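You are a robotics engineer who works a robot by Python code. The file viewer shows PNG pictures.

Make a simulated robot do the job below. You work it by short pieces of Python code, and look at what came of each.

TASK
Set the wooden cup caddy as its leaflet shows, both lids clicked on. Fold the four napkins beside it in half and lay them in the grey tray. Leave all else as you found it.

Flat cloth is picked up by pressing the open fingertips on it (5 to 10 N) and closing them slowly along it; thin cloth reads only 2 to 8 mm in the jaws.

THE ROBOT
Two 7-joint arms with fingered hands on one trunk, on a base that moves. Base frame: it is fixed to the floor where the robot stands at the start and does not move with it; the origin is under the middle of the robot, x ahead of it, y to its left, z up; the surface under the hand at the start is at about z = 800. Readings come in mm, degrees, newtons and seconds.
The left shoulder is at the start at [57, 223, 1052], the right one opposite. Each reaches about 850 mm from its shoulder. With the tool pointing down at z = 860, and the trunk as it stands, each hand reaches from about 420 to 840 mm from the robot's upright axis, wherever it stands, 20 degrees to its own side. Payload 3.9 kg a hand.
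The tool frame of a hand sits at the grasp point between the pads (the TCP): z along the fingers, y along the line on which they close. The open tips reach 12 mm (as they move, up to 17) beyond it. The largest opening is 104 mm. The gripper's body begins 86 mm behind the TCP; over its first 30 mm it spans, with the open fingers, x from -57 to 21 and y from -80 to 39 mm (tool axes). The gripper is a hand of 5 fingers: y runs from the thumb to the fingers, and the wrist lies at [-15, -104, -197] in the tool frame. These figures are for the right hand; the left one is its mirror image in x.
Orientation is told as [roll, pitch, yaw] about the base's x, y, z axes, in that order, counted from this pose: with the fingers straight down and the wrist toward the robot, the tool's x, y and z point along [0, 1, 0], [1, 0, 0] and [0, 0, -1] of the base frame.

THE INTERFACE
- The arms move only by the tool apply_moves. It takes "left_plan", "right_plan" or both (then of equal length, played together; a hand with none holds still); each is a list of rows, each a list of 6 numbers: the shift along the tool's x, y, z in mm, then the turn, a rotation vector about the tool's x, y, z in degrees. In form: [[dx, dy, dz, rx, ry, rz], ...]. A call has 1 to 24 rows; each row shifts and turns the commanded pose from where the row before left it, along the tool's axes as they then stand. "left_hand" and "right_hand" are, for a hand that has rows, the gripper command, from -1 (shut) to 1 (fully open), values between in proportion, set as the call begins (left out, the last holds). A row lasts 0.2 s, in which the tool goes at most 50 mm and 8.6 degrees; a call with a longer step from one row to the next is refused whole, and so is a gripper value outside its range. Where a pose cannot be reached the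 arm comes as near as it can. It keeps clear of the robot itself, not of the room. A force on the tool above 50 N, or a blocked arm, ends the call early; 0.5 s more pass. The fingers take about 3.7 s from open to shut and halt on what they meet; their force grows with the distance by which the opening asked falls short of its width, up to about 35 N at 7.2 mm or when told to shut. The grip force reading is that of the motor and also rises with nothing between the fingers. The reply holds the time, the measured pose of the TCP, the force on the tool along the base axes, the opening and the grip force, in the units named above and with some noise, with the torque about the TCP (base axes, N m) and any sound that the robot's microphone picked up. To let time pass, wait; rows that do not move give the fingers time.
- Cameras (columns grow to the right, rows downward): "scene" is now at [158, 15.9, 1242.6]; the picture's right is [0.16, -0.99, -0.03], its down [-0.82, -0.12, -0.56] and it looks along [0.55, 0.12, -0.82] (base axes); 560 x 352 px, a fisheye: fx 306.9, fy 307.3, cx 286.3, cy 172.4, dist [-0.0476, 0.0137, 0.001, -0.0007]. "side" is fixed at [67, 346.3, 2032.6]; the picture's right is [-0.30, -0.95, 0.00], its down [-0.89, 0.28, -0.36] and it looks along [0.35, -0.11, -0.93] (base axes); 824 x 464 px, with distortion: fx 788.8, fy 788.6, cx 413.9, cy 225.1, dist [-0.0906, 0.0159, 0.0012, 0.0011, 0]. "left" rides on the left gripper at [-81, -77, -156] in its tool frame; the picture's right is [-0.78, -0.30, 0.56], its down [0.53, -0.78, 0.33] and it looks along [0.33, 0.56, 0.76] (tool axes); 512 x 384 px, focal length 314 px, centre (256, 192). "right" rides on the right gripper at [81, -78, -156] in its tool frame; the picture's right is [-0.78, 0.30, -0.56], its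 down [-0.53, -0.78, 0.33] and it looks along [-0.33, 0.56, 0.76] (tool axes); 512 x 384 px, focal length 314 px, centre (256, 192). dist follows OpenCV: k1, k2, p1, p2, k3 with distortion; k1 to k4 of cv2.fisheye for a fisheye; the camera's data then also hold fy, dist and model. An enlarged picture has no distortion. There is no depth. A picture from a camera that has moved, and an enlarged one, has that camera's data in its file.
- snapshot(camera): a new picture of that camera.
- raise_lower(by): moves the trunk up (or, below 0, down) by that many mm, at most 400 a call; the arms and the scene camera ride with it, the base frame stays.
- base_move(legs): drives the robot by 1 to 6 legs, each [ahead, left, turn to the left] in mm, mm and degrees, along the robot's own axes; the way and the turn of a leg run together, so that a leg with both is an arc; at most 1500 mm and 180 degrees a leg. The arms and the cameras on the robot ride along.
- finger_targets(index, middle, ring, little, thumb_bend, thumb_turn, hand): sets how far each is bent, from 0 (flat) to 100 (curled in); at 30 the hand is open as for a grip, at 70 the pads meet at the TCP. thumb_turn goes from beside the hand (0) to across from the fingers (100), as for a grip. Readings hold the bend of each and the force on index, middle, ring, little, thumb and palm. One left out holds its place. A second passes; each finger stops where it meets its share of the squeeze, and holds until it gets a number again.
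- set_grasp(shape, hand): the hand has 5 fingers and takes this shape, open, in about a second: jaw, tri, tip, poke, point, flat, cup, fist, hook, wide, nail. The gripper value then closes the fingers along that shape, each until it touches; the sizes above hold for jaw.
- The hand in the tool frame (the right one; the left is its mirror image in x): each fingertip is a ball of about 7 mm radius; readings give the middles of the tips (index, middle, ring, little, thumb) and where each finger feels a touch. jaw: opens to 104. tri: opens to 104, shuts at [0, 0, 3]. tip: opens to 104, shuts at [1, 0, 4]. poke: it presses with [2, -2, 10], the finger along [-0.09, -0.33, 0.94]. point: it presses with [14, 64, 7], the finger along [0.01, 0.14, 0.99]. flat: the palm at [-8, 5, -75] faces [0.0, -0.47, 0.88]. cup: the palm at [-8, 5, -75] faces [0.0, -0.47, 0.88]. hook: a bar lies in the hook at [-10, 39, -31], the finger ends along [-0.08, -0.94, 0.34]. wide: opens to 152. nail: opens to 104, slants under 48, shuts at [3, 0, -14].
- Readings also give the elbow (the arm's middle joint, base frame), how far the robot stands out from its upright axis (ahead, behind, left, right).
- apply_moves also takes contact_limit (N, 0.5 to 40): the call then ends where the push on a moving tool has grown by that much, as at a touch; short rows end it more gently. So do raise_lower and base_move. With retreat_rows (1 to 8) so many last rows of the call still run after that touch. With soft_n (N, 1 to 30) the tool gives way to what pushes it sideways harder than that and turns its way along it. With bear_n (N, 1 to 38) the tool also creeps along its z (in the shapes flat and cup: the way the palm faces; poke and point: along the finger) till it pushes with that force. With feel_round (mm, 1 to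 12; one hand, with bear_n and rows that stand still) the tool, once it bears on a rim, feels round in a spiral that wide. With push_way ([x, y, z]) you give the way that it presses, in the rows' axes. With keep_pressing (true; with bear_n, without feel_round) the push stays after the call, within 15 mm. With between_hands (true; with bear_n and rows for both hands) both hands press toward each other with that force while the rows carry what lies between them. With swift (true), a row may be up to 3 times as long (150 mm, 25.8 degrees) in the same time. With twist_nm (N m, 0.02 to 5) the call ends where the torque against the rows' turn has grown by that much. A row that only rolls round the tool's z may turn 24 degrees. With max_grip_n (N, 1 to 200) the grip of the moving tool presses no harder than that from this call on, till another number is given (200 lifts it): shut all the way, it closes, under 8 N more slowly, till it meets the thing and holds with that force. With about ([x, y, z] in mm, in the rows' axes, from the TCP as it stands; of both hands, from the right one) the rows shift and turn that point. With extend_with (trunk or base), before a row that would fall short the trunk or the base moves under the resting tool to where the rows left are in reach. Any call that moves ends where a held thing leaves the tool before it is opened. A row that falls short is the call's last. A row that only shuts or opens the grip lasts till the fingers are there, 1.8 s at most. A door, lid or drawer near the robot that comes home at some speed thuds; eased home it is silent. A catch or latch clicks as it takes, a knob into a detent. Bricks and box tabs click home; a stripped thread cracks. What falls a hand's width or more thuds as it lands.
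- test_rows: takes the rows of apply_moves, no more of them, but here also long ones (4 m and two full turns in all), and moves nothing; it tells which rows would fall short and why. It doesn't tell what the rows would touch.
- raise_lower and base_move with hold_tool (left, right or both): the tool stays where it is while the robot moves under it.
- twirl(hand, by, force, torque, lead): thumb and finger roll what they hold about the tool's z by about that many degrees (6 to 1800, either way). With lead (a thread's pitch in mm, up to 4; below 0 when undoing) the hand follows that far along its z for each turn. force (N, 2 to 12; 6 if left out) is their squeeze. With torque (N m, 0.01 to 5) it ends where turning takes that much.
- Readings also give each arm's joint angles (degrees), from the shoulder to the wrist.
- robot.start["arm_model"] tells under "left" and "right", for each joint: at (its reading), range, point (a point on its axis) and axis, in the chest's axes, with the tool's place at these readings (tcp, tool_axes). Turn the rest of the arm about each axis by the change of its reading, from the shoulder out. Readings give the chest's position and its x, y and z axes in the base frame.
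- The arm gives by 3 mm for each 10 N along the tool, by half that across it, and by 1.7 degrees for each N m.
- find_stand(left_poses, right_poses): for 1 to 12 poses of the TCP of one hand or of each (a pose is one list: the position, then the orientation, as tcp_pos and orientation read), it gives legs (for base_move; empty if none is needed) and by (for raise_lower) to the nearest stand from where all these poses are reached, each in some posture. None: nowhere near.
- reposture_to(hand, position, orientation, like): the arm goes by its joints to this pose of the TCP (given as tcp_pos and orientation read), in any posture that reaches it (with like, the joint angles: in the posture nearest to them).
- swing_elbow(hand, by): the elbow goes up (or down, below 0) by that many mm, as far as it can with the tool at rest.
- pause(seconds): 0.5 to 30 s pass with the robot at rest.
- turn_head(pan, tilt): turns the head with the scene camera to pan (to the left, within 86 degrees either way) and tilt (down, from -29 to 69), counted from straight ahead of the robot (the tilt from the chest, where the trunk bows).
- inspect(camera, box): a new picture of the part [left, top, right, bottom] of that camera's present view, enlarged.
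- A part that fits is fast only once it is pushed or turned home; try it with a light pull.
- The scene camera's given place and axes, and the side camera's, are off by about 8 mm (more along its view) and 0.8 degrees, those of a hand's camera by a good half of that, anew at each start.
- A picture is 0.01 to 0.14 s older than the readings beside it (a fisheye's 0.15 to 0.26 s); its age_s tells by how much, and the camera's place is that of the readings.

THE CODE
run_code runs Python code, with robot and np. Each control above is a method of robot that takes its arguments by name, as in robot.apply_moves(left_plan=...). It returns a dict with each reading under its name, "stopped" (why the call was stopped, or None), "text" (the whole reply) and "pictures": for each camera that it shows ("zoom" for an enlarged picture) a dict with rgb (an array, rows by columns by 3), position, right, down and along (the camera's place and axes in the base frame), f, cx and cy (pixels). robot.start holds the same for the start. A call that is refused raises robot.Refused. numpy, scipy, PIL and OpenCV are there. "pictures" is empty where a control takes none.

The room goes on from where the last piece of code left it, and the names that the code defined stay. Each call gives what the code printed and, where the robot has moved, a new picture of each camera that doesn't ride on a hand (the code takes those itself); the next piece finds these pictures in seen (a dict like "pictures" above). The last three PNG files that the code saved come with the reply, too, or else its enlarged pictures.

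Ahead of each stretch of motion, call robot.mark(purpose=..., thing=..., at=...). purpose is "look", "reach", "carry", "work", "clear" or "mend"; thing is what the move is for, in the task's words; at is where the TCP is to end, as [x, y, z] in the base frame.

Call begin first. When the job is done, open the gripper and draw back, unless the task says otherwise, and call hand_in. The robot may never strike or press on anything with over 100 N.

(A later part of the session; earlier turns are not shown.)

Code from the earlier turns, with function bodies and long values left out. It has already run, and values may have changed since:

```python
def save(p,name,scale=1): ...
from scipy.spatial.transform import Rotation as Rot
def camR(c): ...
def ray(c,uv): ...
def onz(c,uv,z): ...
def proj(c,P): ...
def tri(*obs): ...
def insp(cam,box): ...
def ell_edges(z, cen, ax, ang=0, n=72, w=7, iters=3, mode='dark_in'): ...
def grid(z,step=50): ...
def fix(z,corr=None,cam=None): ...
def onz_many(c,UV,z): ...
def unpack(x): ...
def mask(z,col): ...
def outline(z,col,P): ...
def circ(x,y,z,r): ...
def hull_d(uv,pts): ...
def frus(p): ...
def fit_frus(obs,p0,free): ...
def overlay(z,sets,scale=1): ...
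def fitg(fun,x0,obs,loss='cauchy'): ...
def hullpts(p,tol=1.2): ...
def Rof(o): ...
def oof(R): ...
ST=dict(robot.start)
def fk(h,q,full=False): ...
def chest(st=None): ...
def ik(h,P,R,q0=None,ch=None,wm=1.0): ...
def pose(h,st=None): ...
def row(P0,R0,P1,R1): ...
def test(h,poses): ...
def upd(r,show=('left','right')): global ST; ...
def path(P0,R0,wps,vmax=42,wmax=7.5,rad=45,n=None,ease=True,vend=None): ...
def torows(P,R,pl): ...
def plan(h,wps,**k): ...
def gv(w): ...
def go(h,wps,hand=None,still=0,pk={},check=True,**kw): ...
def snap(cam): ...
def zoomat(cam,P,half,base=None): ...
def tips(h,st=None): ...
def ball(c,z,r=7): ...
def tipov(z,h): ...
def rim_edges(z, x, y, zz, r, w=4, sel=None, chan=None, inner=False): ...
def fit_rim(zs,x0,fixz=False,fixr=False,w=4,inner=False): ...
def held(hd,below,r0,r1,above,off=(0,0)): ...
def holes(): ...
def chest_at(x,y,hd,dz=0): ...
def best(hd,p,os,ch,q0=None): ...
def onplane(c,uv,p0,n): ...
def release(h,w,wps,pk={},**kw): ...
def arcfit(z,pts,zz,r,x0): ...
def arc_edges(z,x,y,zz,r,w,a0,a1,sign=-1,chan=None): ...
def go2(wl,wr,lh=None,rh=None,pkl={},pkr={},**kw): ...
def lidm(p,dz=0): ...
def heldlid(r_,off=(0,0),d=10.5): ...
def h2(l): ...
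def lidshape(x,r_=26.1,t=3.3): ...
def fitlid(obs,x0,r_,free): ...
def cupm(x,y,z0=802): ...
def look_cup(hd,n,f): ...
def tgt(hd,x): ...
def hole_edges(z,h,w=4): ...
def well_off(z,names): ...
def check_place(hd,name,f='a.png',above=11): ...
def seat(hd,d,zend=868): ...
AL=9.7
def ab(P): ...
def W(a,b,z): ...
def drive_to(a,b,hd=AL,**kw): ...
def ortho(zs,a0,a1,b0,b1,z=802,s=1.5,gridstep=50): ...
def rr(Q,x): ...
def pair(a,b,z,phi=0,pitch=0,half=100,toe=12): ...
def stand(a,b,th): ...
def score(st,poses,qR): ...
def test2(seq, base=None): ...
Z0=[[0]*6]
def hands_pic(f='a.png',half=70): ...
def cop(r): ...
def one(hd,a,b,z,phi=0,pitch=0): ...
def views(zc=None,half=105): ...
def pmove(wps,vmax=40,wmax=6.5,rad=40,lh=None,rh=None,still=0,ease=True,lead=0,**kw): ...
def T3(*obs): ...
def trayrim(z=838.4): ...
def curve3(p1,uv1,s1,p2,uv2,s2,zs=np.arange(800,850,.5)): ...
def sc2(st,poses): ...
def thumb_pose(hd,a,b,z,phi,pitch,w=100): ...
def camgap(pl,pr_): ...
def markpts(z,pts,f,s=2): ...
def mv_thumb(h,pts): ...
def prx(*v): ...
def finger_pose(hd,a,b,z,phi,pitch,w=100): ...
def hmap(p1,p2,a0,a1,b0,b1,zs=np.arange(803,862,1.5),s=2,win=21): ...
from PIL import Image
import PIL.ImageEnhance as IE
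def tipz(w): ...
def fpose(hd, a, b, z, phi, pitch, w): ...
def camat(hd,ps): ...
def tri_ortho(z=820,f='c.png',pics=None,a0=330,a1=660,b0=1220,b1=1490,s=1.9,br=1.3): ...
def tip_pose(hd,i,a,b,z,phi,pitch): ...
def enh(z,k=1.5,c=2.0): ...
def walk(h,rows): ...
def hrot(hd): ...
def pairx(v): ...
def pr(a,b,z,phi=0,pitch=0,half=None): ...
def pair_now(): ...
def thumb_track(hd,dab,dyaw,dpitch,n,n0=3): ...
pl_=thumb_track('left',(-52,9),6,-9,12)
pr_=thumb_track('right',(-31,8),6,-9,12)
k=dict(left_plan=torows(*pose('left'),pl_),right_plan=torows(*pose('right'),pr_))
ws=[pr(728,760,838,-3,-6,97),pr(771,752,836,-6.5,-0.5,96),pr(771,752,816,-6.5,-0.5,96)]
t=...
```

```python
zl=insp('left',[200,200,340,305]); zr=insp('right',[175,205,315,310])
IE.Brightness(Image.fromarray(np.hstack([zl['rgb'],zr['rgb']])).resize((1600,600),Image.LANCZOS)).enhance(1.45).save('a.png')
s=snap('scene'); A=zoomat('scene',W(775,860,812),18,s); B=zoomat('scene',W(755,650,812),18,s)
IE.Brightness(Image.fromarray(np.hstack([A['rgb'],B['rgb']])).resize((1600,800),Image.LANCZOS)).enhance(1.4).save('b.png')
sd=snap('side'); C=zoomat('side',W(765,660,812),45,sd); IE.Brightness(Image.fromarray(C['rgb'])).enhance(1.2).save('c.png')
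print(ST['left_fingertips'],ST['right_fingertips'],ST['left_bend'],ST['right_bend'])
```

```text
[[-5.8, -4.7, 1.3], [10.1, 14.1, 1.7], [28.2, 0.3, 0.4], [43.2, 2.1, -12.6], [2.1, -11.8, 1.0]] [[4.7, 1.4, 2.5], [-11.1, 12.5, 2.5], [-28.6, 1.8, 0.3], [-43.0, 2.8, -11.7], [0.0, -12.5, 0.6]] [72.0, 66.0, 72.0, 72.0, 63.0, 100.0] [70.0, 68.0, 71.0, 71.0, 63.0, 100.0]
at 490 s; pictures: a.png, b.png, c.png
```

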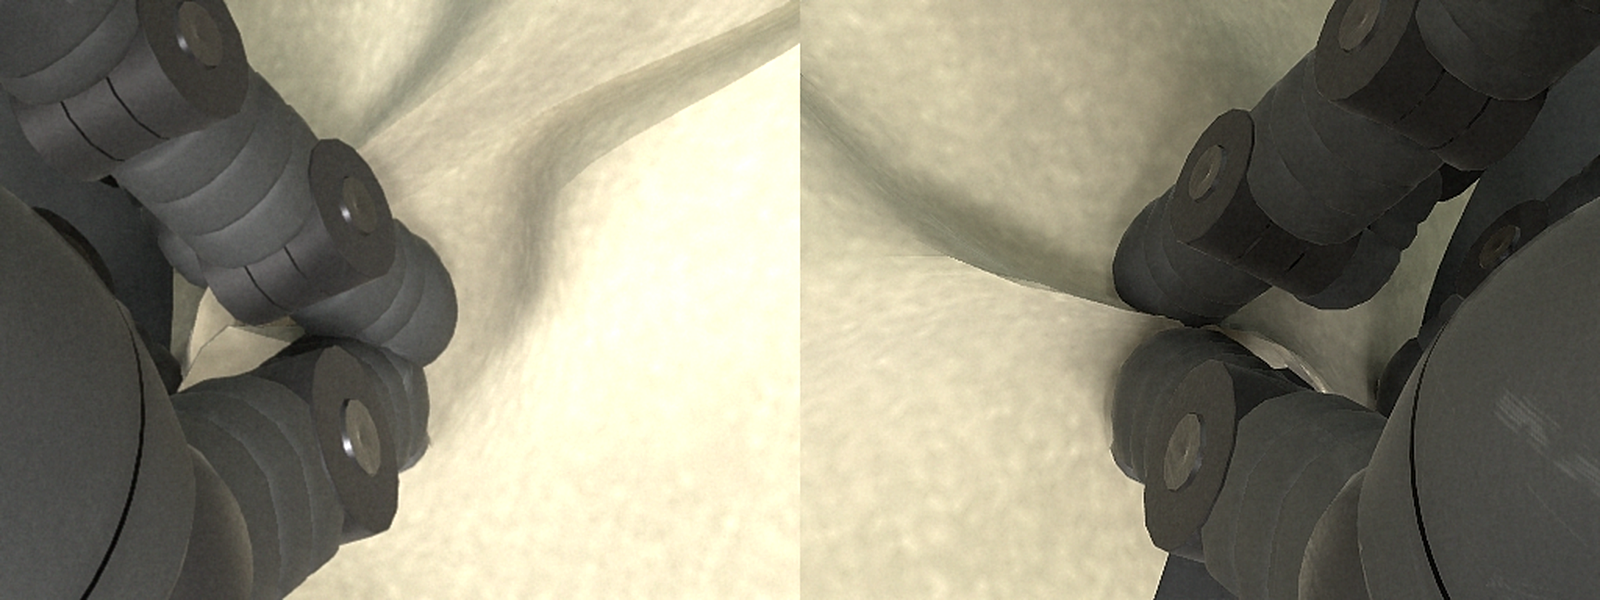

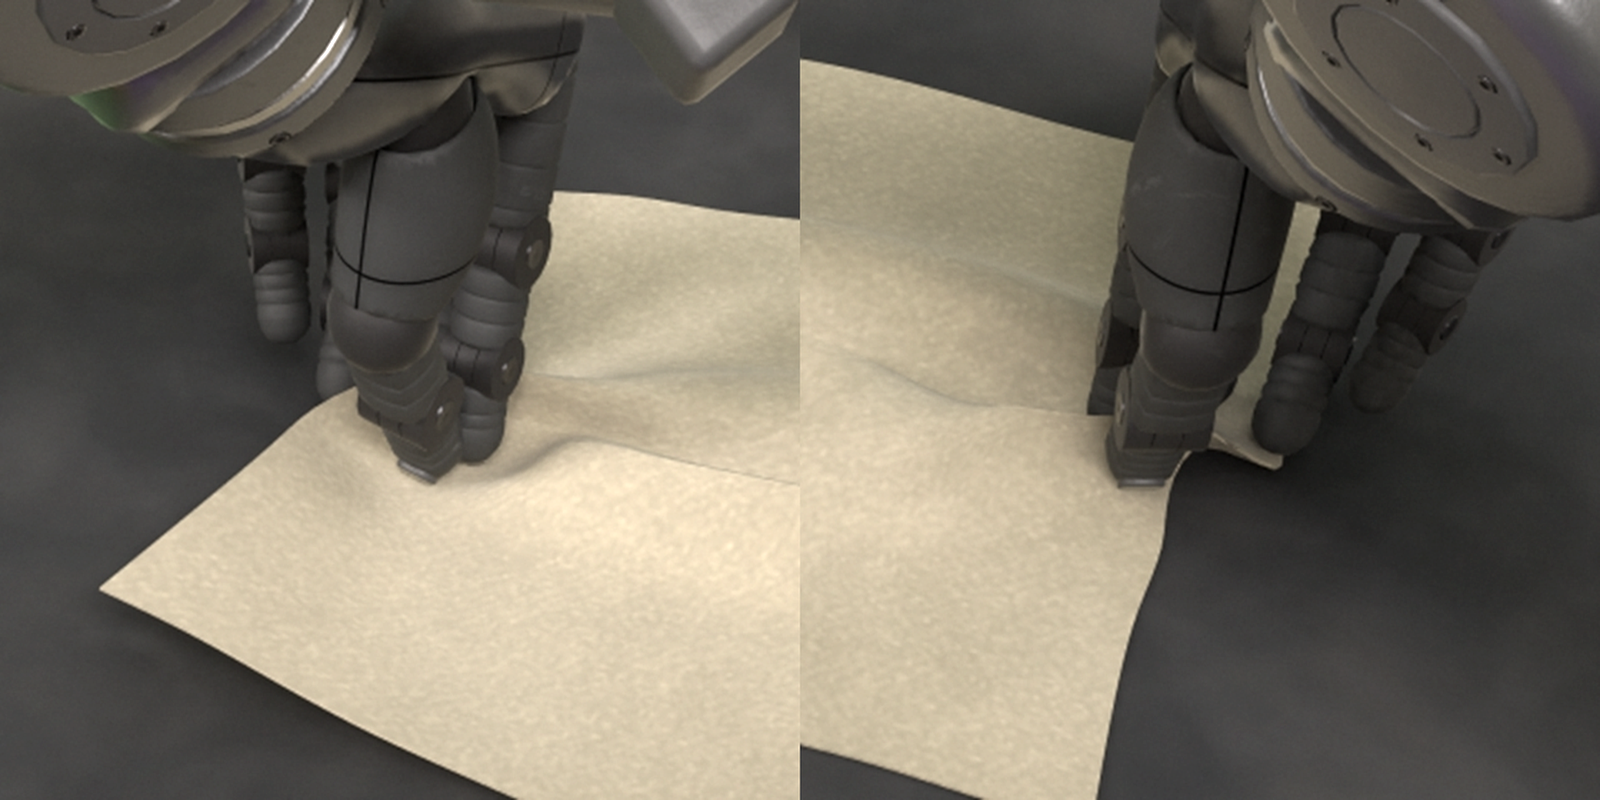

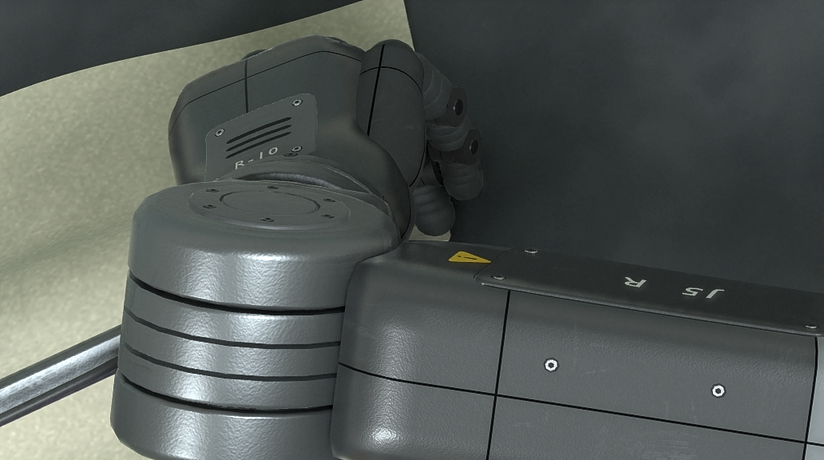

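```python
robot.mark(purpose='carry',thing='beige napkin',at=[float(x) for x in W(771,752,860)])
up=[[0,0,-1.5,0,0,0]]*3+[[0,0,-1,0,0,0]]*2+[[0,0,-3,0,0,0],[0,0,-6,0,0,0]]+[[0,0,-9,0,0,0]]*4
r=upd(robot.apply_moves(left_plan=up,right_plan=up))
print(pair_now(),ST['left_fingertips'],ST['right_fingertips'])
L,R_,Z=views(W(761,759,823),85)
```

```text
t=492.9 stopped=None
 left: pos [625.9, 969.1, 855.4] ori [-1.9, -0.7, -1.6] F [0.3, -0.6, -0.3] w 4.6 gf 15.2 ff [0.1, 0.0, 0.0, 0.0, 0.1, 0.1]
   q [104.6, 22.9, -99.6, 68.5, 76.7, -51.8, 37.6] elbow [247.0, 1129.0, 1078.0]
 right: pos [636.4, 774.2, 856.7] ori [2.1, -0.7, 8.3] F [0.0, 0.6, -0.4] w 7.0 gf 14.9 ff [0.1, 0.0, 0.0, 0.1, 0.0, 0.1]
   q [83.4, 24.2, -64.8, 83.2, 41.6, -83.8, 57.3] elbow [402.0, 473.0, 977.0]
  left joints allow a turn about the tool's z of: [60.0, -80.0]
  right joints allow a turn about the tool's z of: [90.0, -100.0]
[769.4 752.8 855.4  -6.3  -0.5  97.6   1.3  -0.9] [[-5.8, -4.7, 1.3], [10.6, 7.9, 2.3], [28.2, 0.3, 0.4], [43.2, 2.1, -12.6], [2.5, -10.0, 0.2]] [[4.7, 1.4, 2.5], [-11.2, 10.3, 2.4], [-28.0, -0.4, 0.7], [-43.2, 1.7, -12.0], [0.0, -12.5, 0.6]]
at 493 s; pictures: scene, side, b.png, a.png
```

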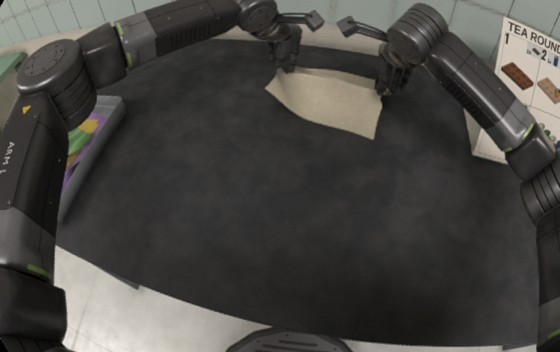

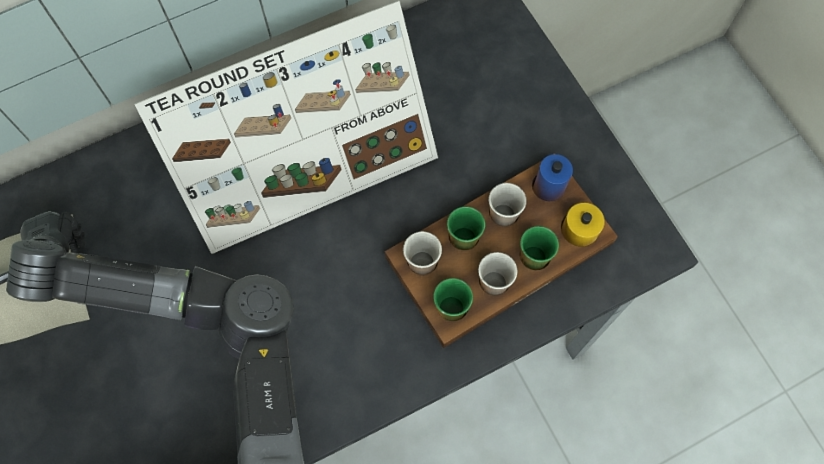

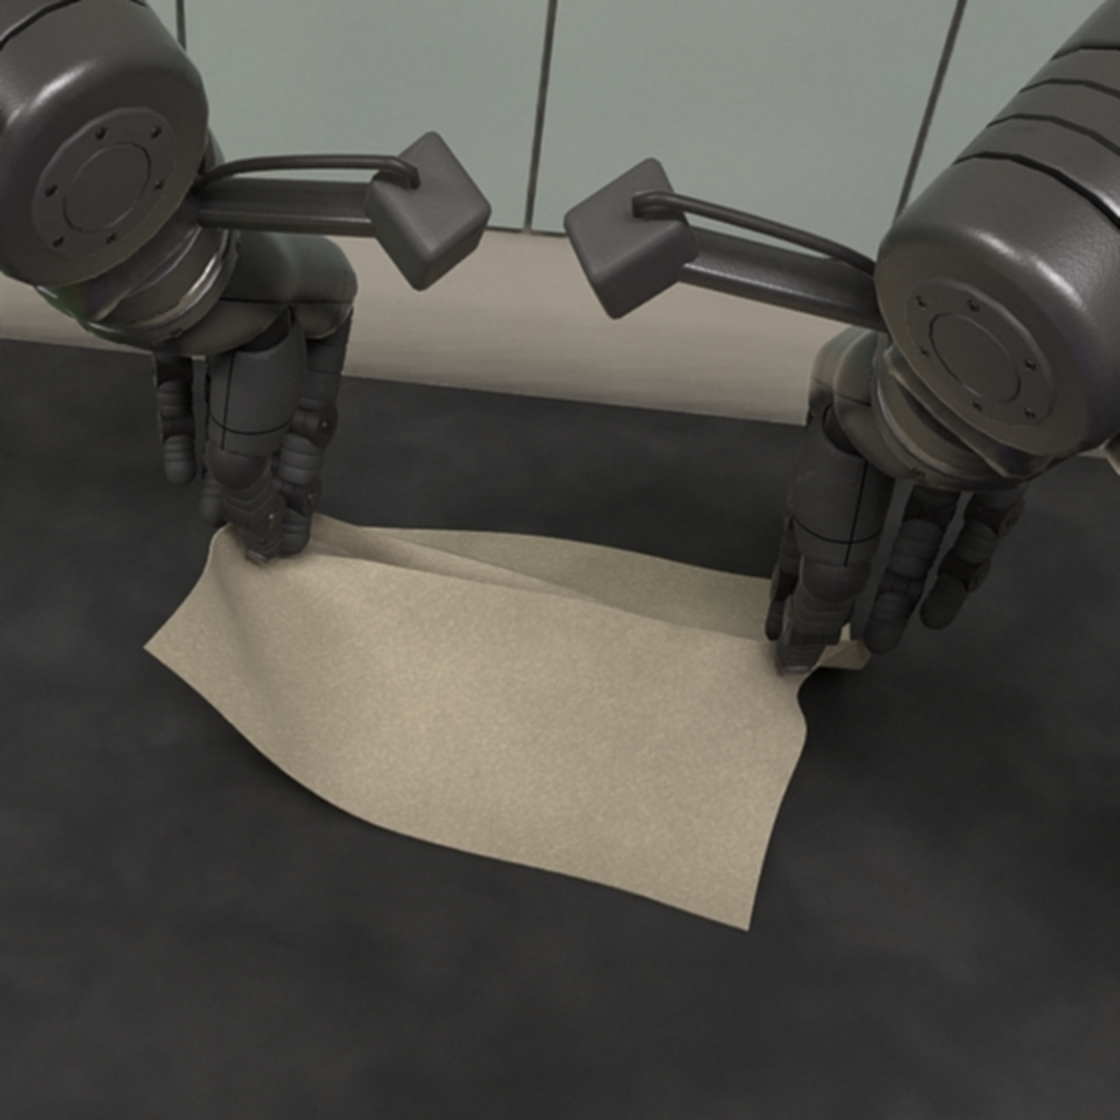

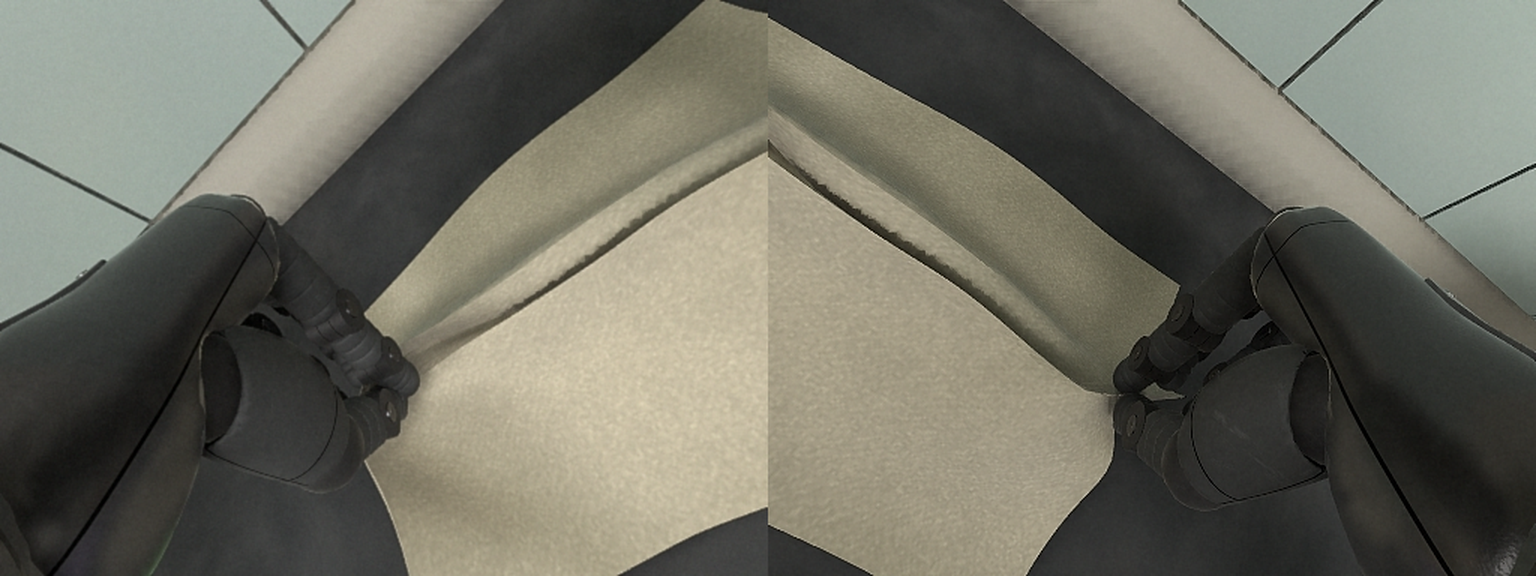

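```python
robot.mark(purpose='carry',thing='beige napkin',at=[float(x) for x in W(700,752,990)])
r=pmove([(762,752,925,-5,0,97.5,0,0),(700,752,990,-2,0,97.5,0,0)],vmax=22,rad=35)
L,R_,Z=views(W(700,752,920),85)
sd=snap('side'); C=zoomat('side',W(700,680,900),100,sd); Image.fromarray(C['rgb']).save('c.png')
```

```text
t=495.8 stopped=None
 left: pos [549.8, 956.0, 989.7] ori [-2.2, -0.2, 2.9] F [0.3, -0.4, -0.3] w 4.6 gf 15.0 ff [0.0, 0.0, 0.1, 0.1, 0.0, 0.0]
   q [119.7, 30.5, -96.3, 86.8, 81.3, -67.8, 49.5] elbow [204.0, 1158.0, 1155.0]
 right: pos [576.1, 762.7, 989.6] ori [1.9, 0.0, 12.8] F [-0.4, 0.8, -0.2] w 7.0 gf 14.8 ff [0.1, 0.0, 0.1, 0.0, 0.1, 0.0]
   q [94.4, 26.3, -58.2, 93.5, 53.5, -99.6, 55.6] elbow [408.0, 463.0, 1039.0]
  left joints allow a turn about the tool's z of: [100.0, -110.0]
  right joints allow a turn about the tool's z of: [110.0, -120.0]
pair [699.9 752.2 989.7  -1.9   0.1  97.5  -0.1  -0.3]
at 497 s; pictures: scene, side, b.png, a.png, c.png
```

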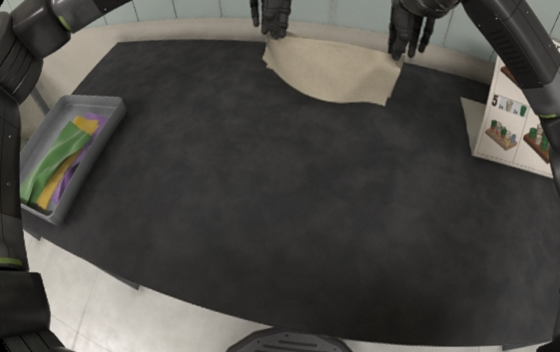

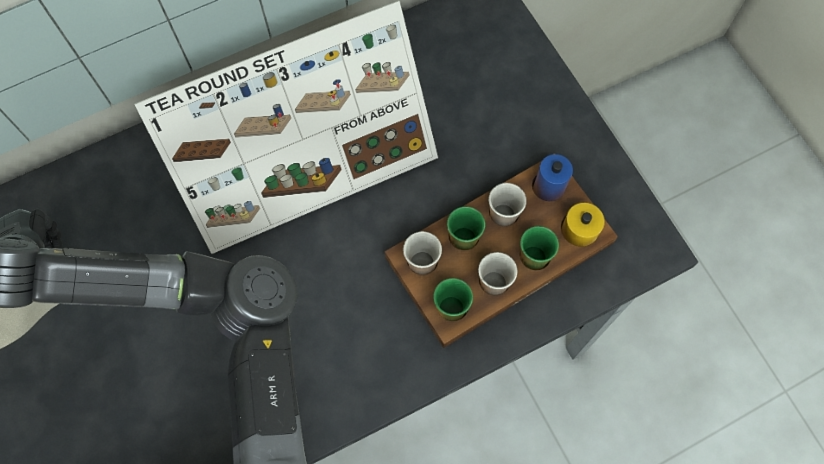

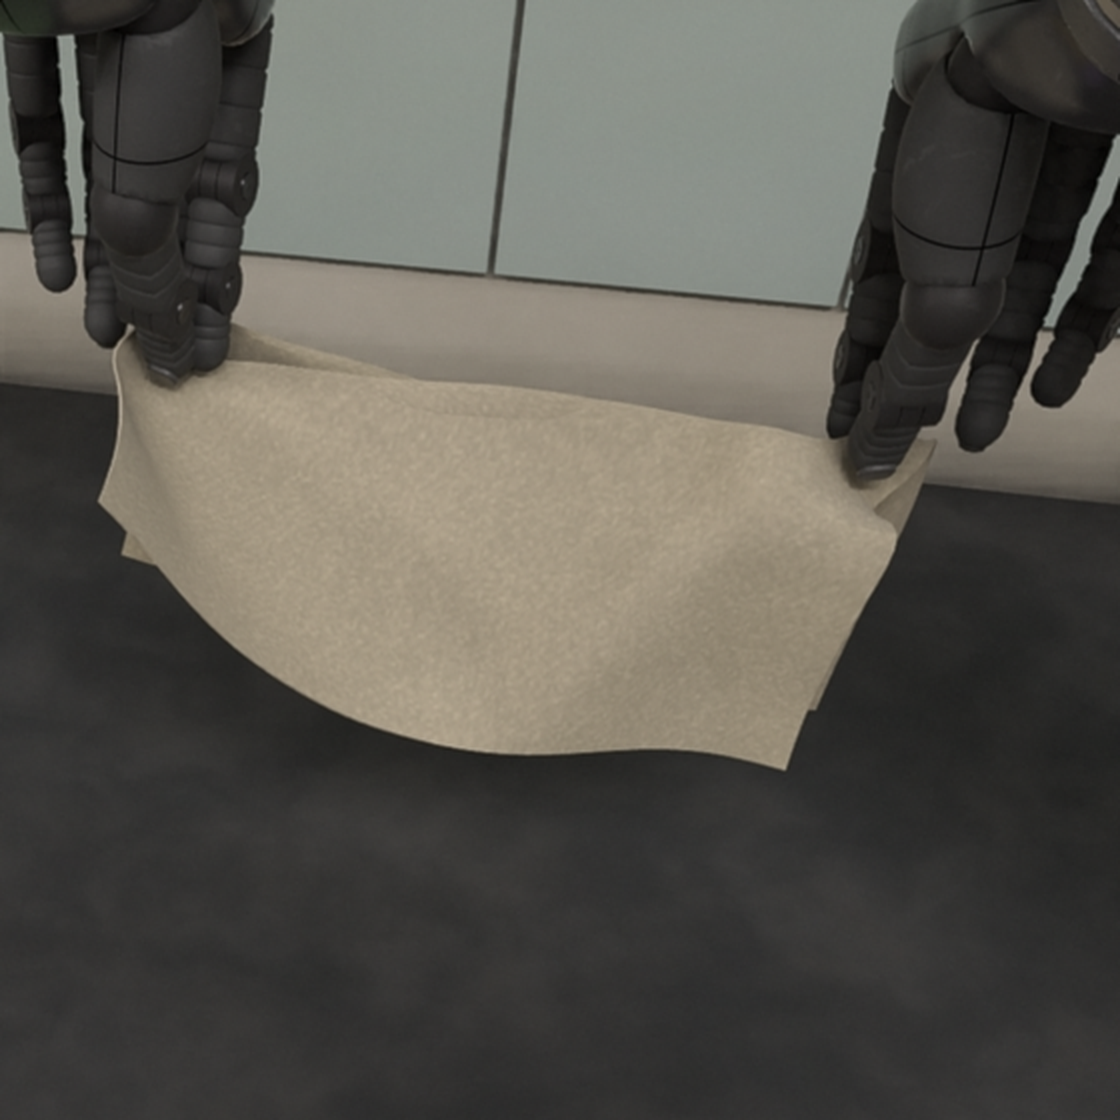

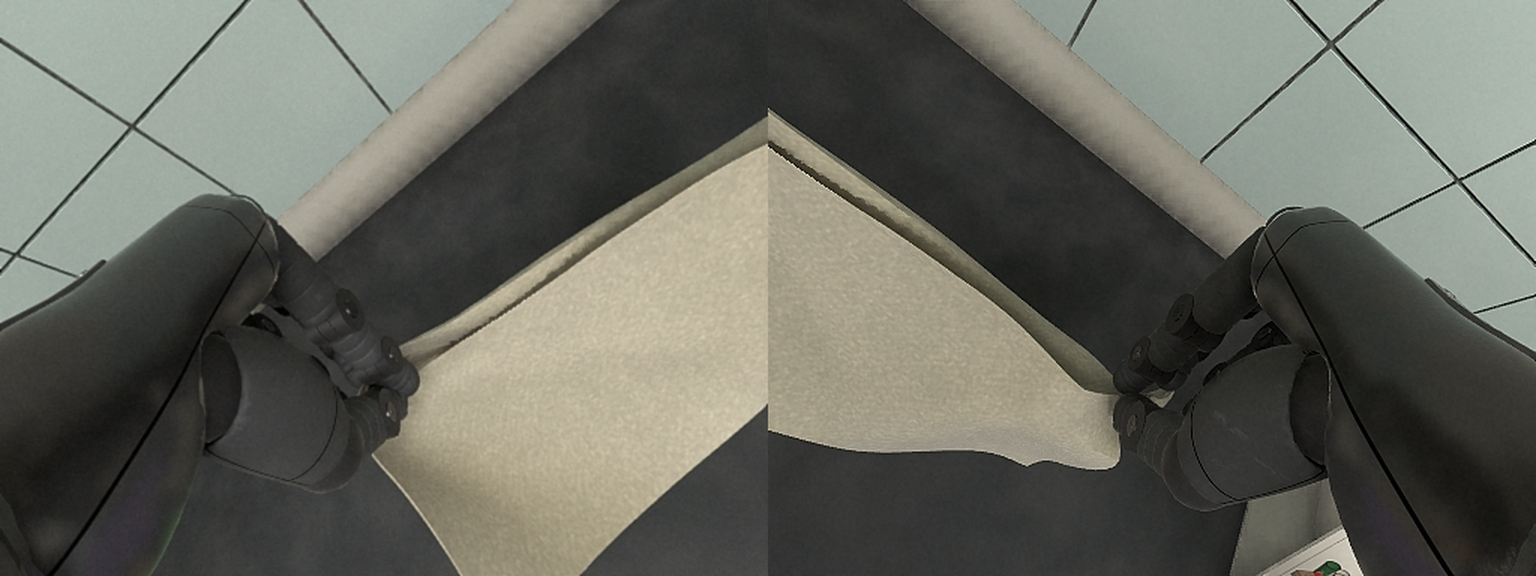

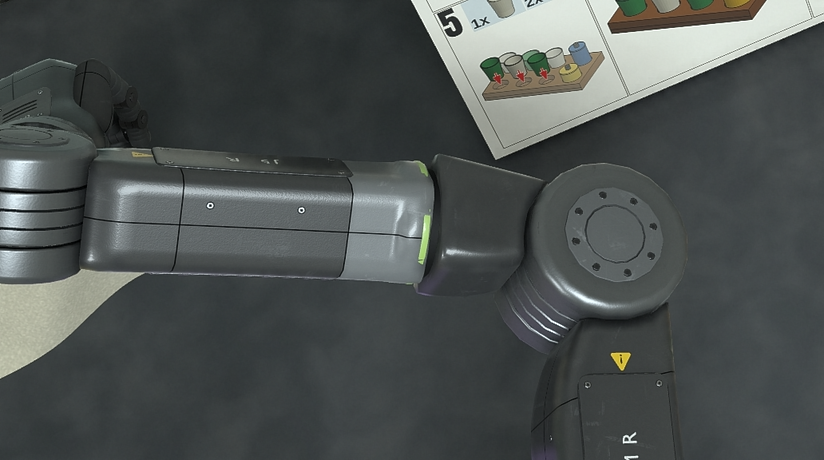

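```python
lay=[pr(495,1245,975,90,0,97.5),pr(495,1300,925,90,5,97.5),pr(495,1350,895,90,8,97.5),pr(495,1412,840,90,10,97.5),pr(495,1432,840,90,10,97.5)]
for st in [(110,930,53),(110,950,53),(110,970,53),(110,950,58)]:
    print(st,sc2(st,lay),test2([(p,st) for p in lay])[:200])
```

```text
(110, 930, 53) [[20, 27, 32, 32, 32], [26, 28, 30, 37, 32]] every row is in reach
(110, 950, 53) [[20, 27, 32, 31, 31], [26, 27, 29, 36, 37]] every row is in reach
(110, 970, 53) [[21, 28, 33, 31, 30], [26, 27, 28, 35, 36]] every row is in reach
(110, 950, 58) [[19, 25, 30, 33, 34], [25, 26, 27, 34, 35]] every row is in reach
at 497 s; pictures: scene, side
```

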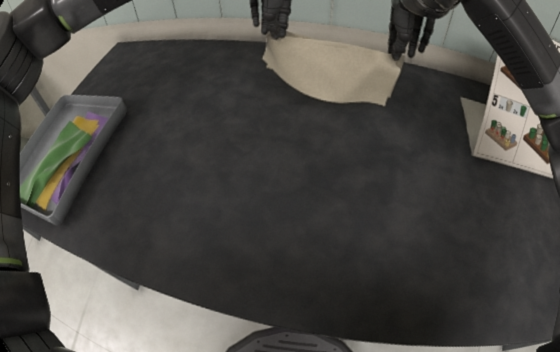

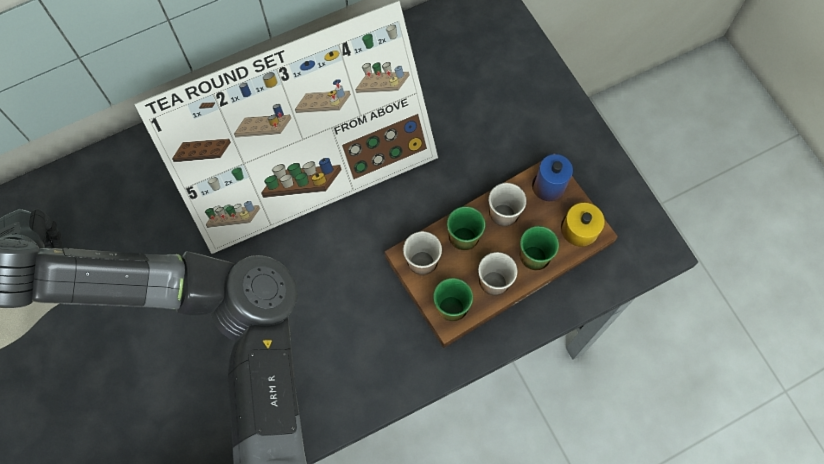

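```python
robot.mark(purpose='carry',thing='beige napkin',at=[float(x) for x in W(495,1215,965)])
r=pmove([(615,680,990,12,0,97.5,0,0)],vmax=30)
r=drive_to(110,950,AL+53); print(pair_now())
r=pmove([(495,1212,965,90,0,97.5,0,0)],vmax=30,wmax=5)
L,R_,Z=views(W(480,1260,880),100)
```

```text
t=499.3 stopped=None
 left: pos [455.4, 863.8, 989.1] ori [-1.8, -0.2, 16.6] F [0.5, -0.1, -0.1] w 4.6 gf 14.9 ff [0.0, 0.0, 0.0, 0.0, 0.0, 0.1]
   q [127.6, 24.0, -97.2, 107.6, 78.5, -82.1, 87.9] elbow [211.0, 1125.0, 1195.0]
 right: pos [527.9, 683.8, 990.5] ori [2.0, -0.3, 26.5] F [-0.1, 0.9, 0.0] w 7.0 gf 15.1 ff [0.0, 0.0, 0.1, 0.0, 0.1, 0.0]
   q [89.9, 42.9, -51.0, 110.1, 66.2, -96.5, 44.6] elbow [379.0, 371.0, 1023.0]
  left joints allow a turn about the tool's z of: [180.0, -130.0]
  right joints allow a turn about the tool's z of: [160.0, -160.0]
pair [614.4 679.8 989.1  11.9  -0.1  97.    1.4   1.3]
t=502.4 stopped=None
 left: pos [161.3, 1409.1, 988.8] ori [-1.9, -0.2, 64.5] F [0.8, 0.3, -0.1] w 4.6 gf 15.0 ff [0.0, 0.0, 0.1, 0.0, 0.1, 0.0]
   q [127.6, 24.0, -97.2, 107.6, 78.5, -82.1, 87.9] elbow [-197.0, 1403.0, 1194.0]
 right: pos [343.7, 1341.8, 989.7] ori [2.0, -0.2, 74.3] F [-0.4, 0.4, -0.1] w 7.0 gf 15.2 ff [0.0, 0.0, 0.0, 0.0, 0.1, 0.0]
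   q [89.9, 42.9, -51.0, 110.1, 66.1, -96.4, 44.6] elbow [476.0, 1021.0, 1023.0]
base [-49.8, 954.7, 62.0] [111.8 949.4]
[ 480.3 1312.7  988.8   59.7   -0.    97.2    0.9    1.2]
t=504.8 stopped=None
 left: pos [187.9, 1261.3, 965.0] ori [-2.0, -0.2, 94.8] F [0.6, 0.5, -0.1] w 4.6 gf 14.8 ff [0.0, 0.0, 0.0, 0.0, 0.0, 0.0]
   q [131.5, -2.7, -94.6, 105.9, 93.0, -102.7, 137.3] elbow [-61.0, 1337.0, 1224.0]
 right: pos [380.1, 1294.3, 965.0] ori [2.1, -0.4, 104.5] F [-0.8, 0.4, -0.1] w 7.0 gf 15.7 ff [0.0, 0.0, 0.1, 0.0, 0.1, 0.1]
   q [80.1, 54.7, -42.9, 107.5, 86.3, -85.4, 5.4] elbow [492.0, 950.0, 999.0]
  left joints allow a turn about the tool's z of: [280.0, -60.0]
  right joints allow a turn about the tool's z of: [180.0, -160.0]
pair [ 495.2 1211.5  965.    90.    -0.1   97.5    0.     0.3]
at 505 s; pictures: scene, side, b.png, a.png
```

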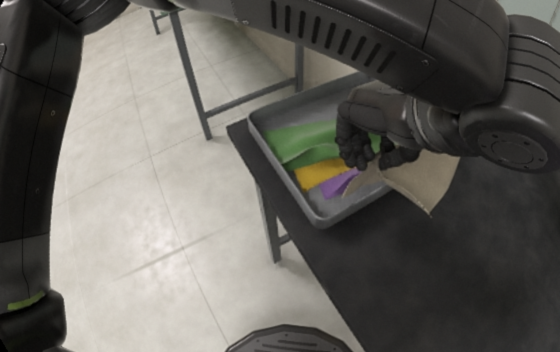

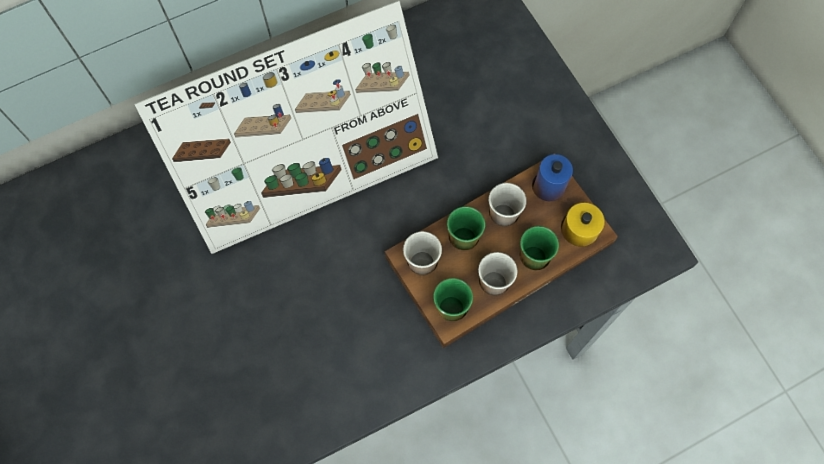

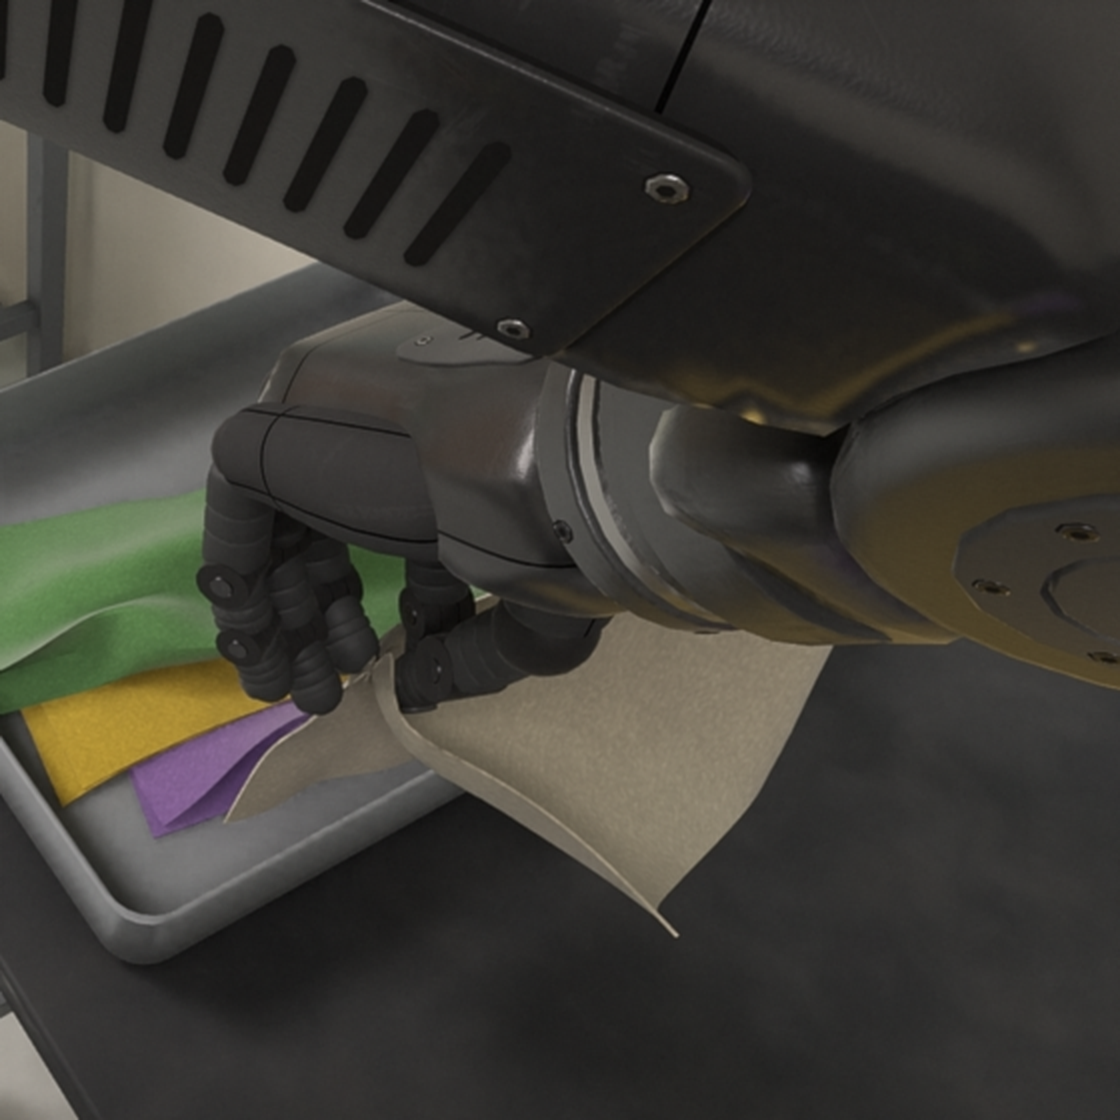

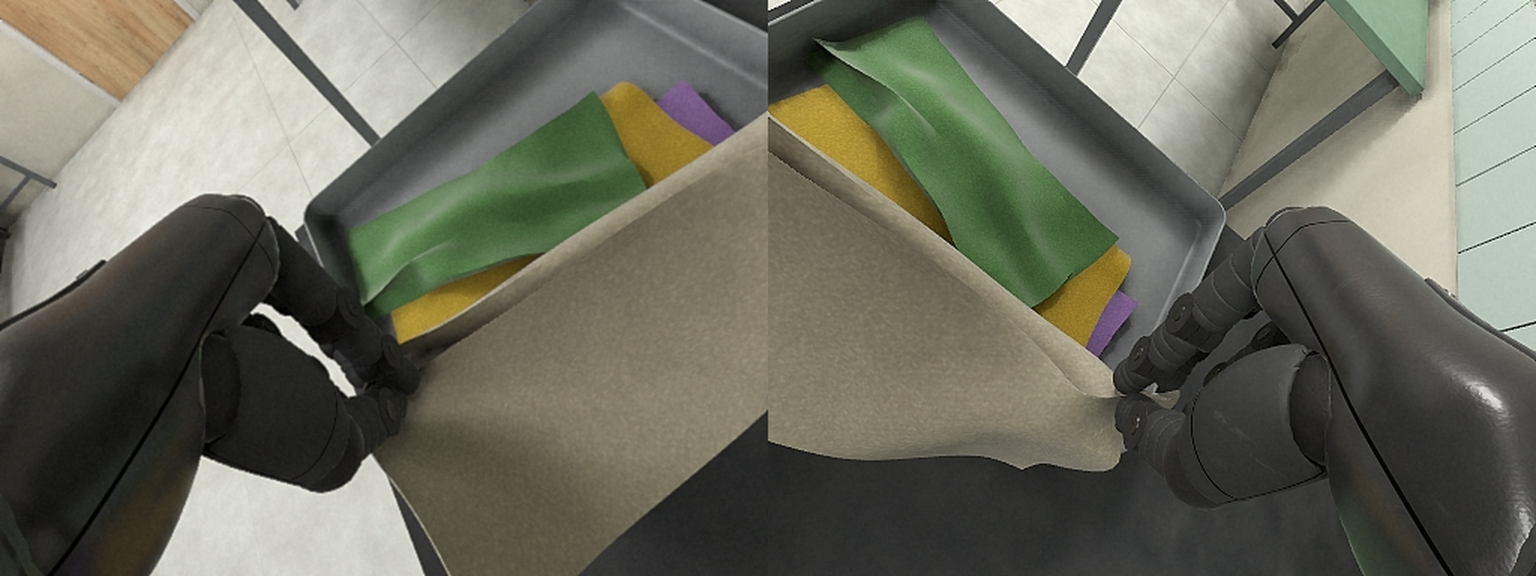

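```python
c=fix(Z)
for uv in [(225,820),(677,936),(390,657)]:
    d=ray(c,np.array(uv)/2); o=np.array(c['position'])
    out=[]
    for a in (360,372,385,400):
        t=(a-ab(o)[0])/ab(d)[0]; P=o+t*d; out.append(np.r_[ab(P),P[2]].round().tolist())
    print(uv,out)
t=tips('left'); print(np.c_[ab(t),t[:,2]].round()); t=tips('right'); print(np.c_[ab(t),t[:,2]].round())
```

```text
(225, 820) [[360.0, 1227.0, 881.0], [372.0, 1238.0, 854.0], [385.0, 1250.0, 825.0], [400.0, 1263.0, 791.0]]
(677, 936) [[360.0, 1109.0, 1014.0], [372.0, 1111.0, 997.0], [385.0, 1114.0, 978.0], [400.0, 1116.0, 957.0]]
(390, 657) [[360.0, 1191.0, 1008.0], [372.0, 1199.0, 991.0], [385.0, 1208.0, 972.0], [400.0, 1219.0, 950.0]]
[[ 403. 1206.  963.]
 [ 388. 1220.  962.]
 [ 370. 1214.  964.]
 [ 354. 1217.  976.]
 [ 394. 1203.  965.]]
[[ 587. 1212.  962.]
 [ 603. 1223.  962.]
 [ 621. 1214.  963.]
 [ 636. 1217.  975.]
 [ 595. 1200.  965.]]
at 505 s; pictures: none, as the robot has not moved
```

```python
robot.mark(purpose='carry',thing='beige napkin',at=[float(x) for x in W(495,1410,843)])
r=pmove([(495,1258,928,90,16,97.5,0,0),(495,1288,908,90,19,97.5,0,0),(495,1335,890,90,18,97.5,0,0),(495,1380,862,90,13,97.5,0,0),(495,1410,843,90,10,97.5,0,0)],vmax=16,wmax=4,rad=20)
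L,R_,Z=views(W(490,1360,830),72); tri_ortho(825)
```

```text
t=509.3 stopped=stopped in row 17 (left hand): the held thing left the tool; the commanded pose is now the measured one
 left: pos [154.1, 1453.2, 845.6] ori [-3.2, 10.2, 94.4] F [0.4, 0.2, 0.0] w 0.0 gf 0.1 ff [0.0, 0.0, 0.0, 0.0, 0.0, 0.0]
   q [113.2, 19.9, -106.2, 97.3, 74.9, -83.5, 112.4] elbow [-162.0, 1423.0, 1122.0]
 right: pos [346.0, 1484.9, 845.2] ori [2.7, 10.4, 105.0] F [-0.4, 0.1, 0.2] w 7.0 gf 15.0 ff [0.0, 0.0, 0.0, 0.0, 0.0, 0.0]
   q [85.8, 19.4, -59.2, 60.2, 71.3, -79.1, -7.7] elbow [398.0, 1129.0, 988.0]
  left joints allow a turn about the tool's z of: [190.0, -110.0]
  right joints allow a turn about the tool's z of: [110.0, -30.0]
  stopped in row 17 (left hand): the held thing left the tool; the commanded pose is now the measured one
pair [ 494.  1406.5  845.6   90.    10.5   97.2   -0.4   -1.1]
at 509 s; pictures: scene, side, b.png, a.png, c.png
```

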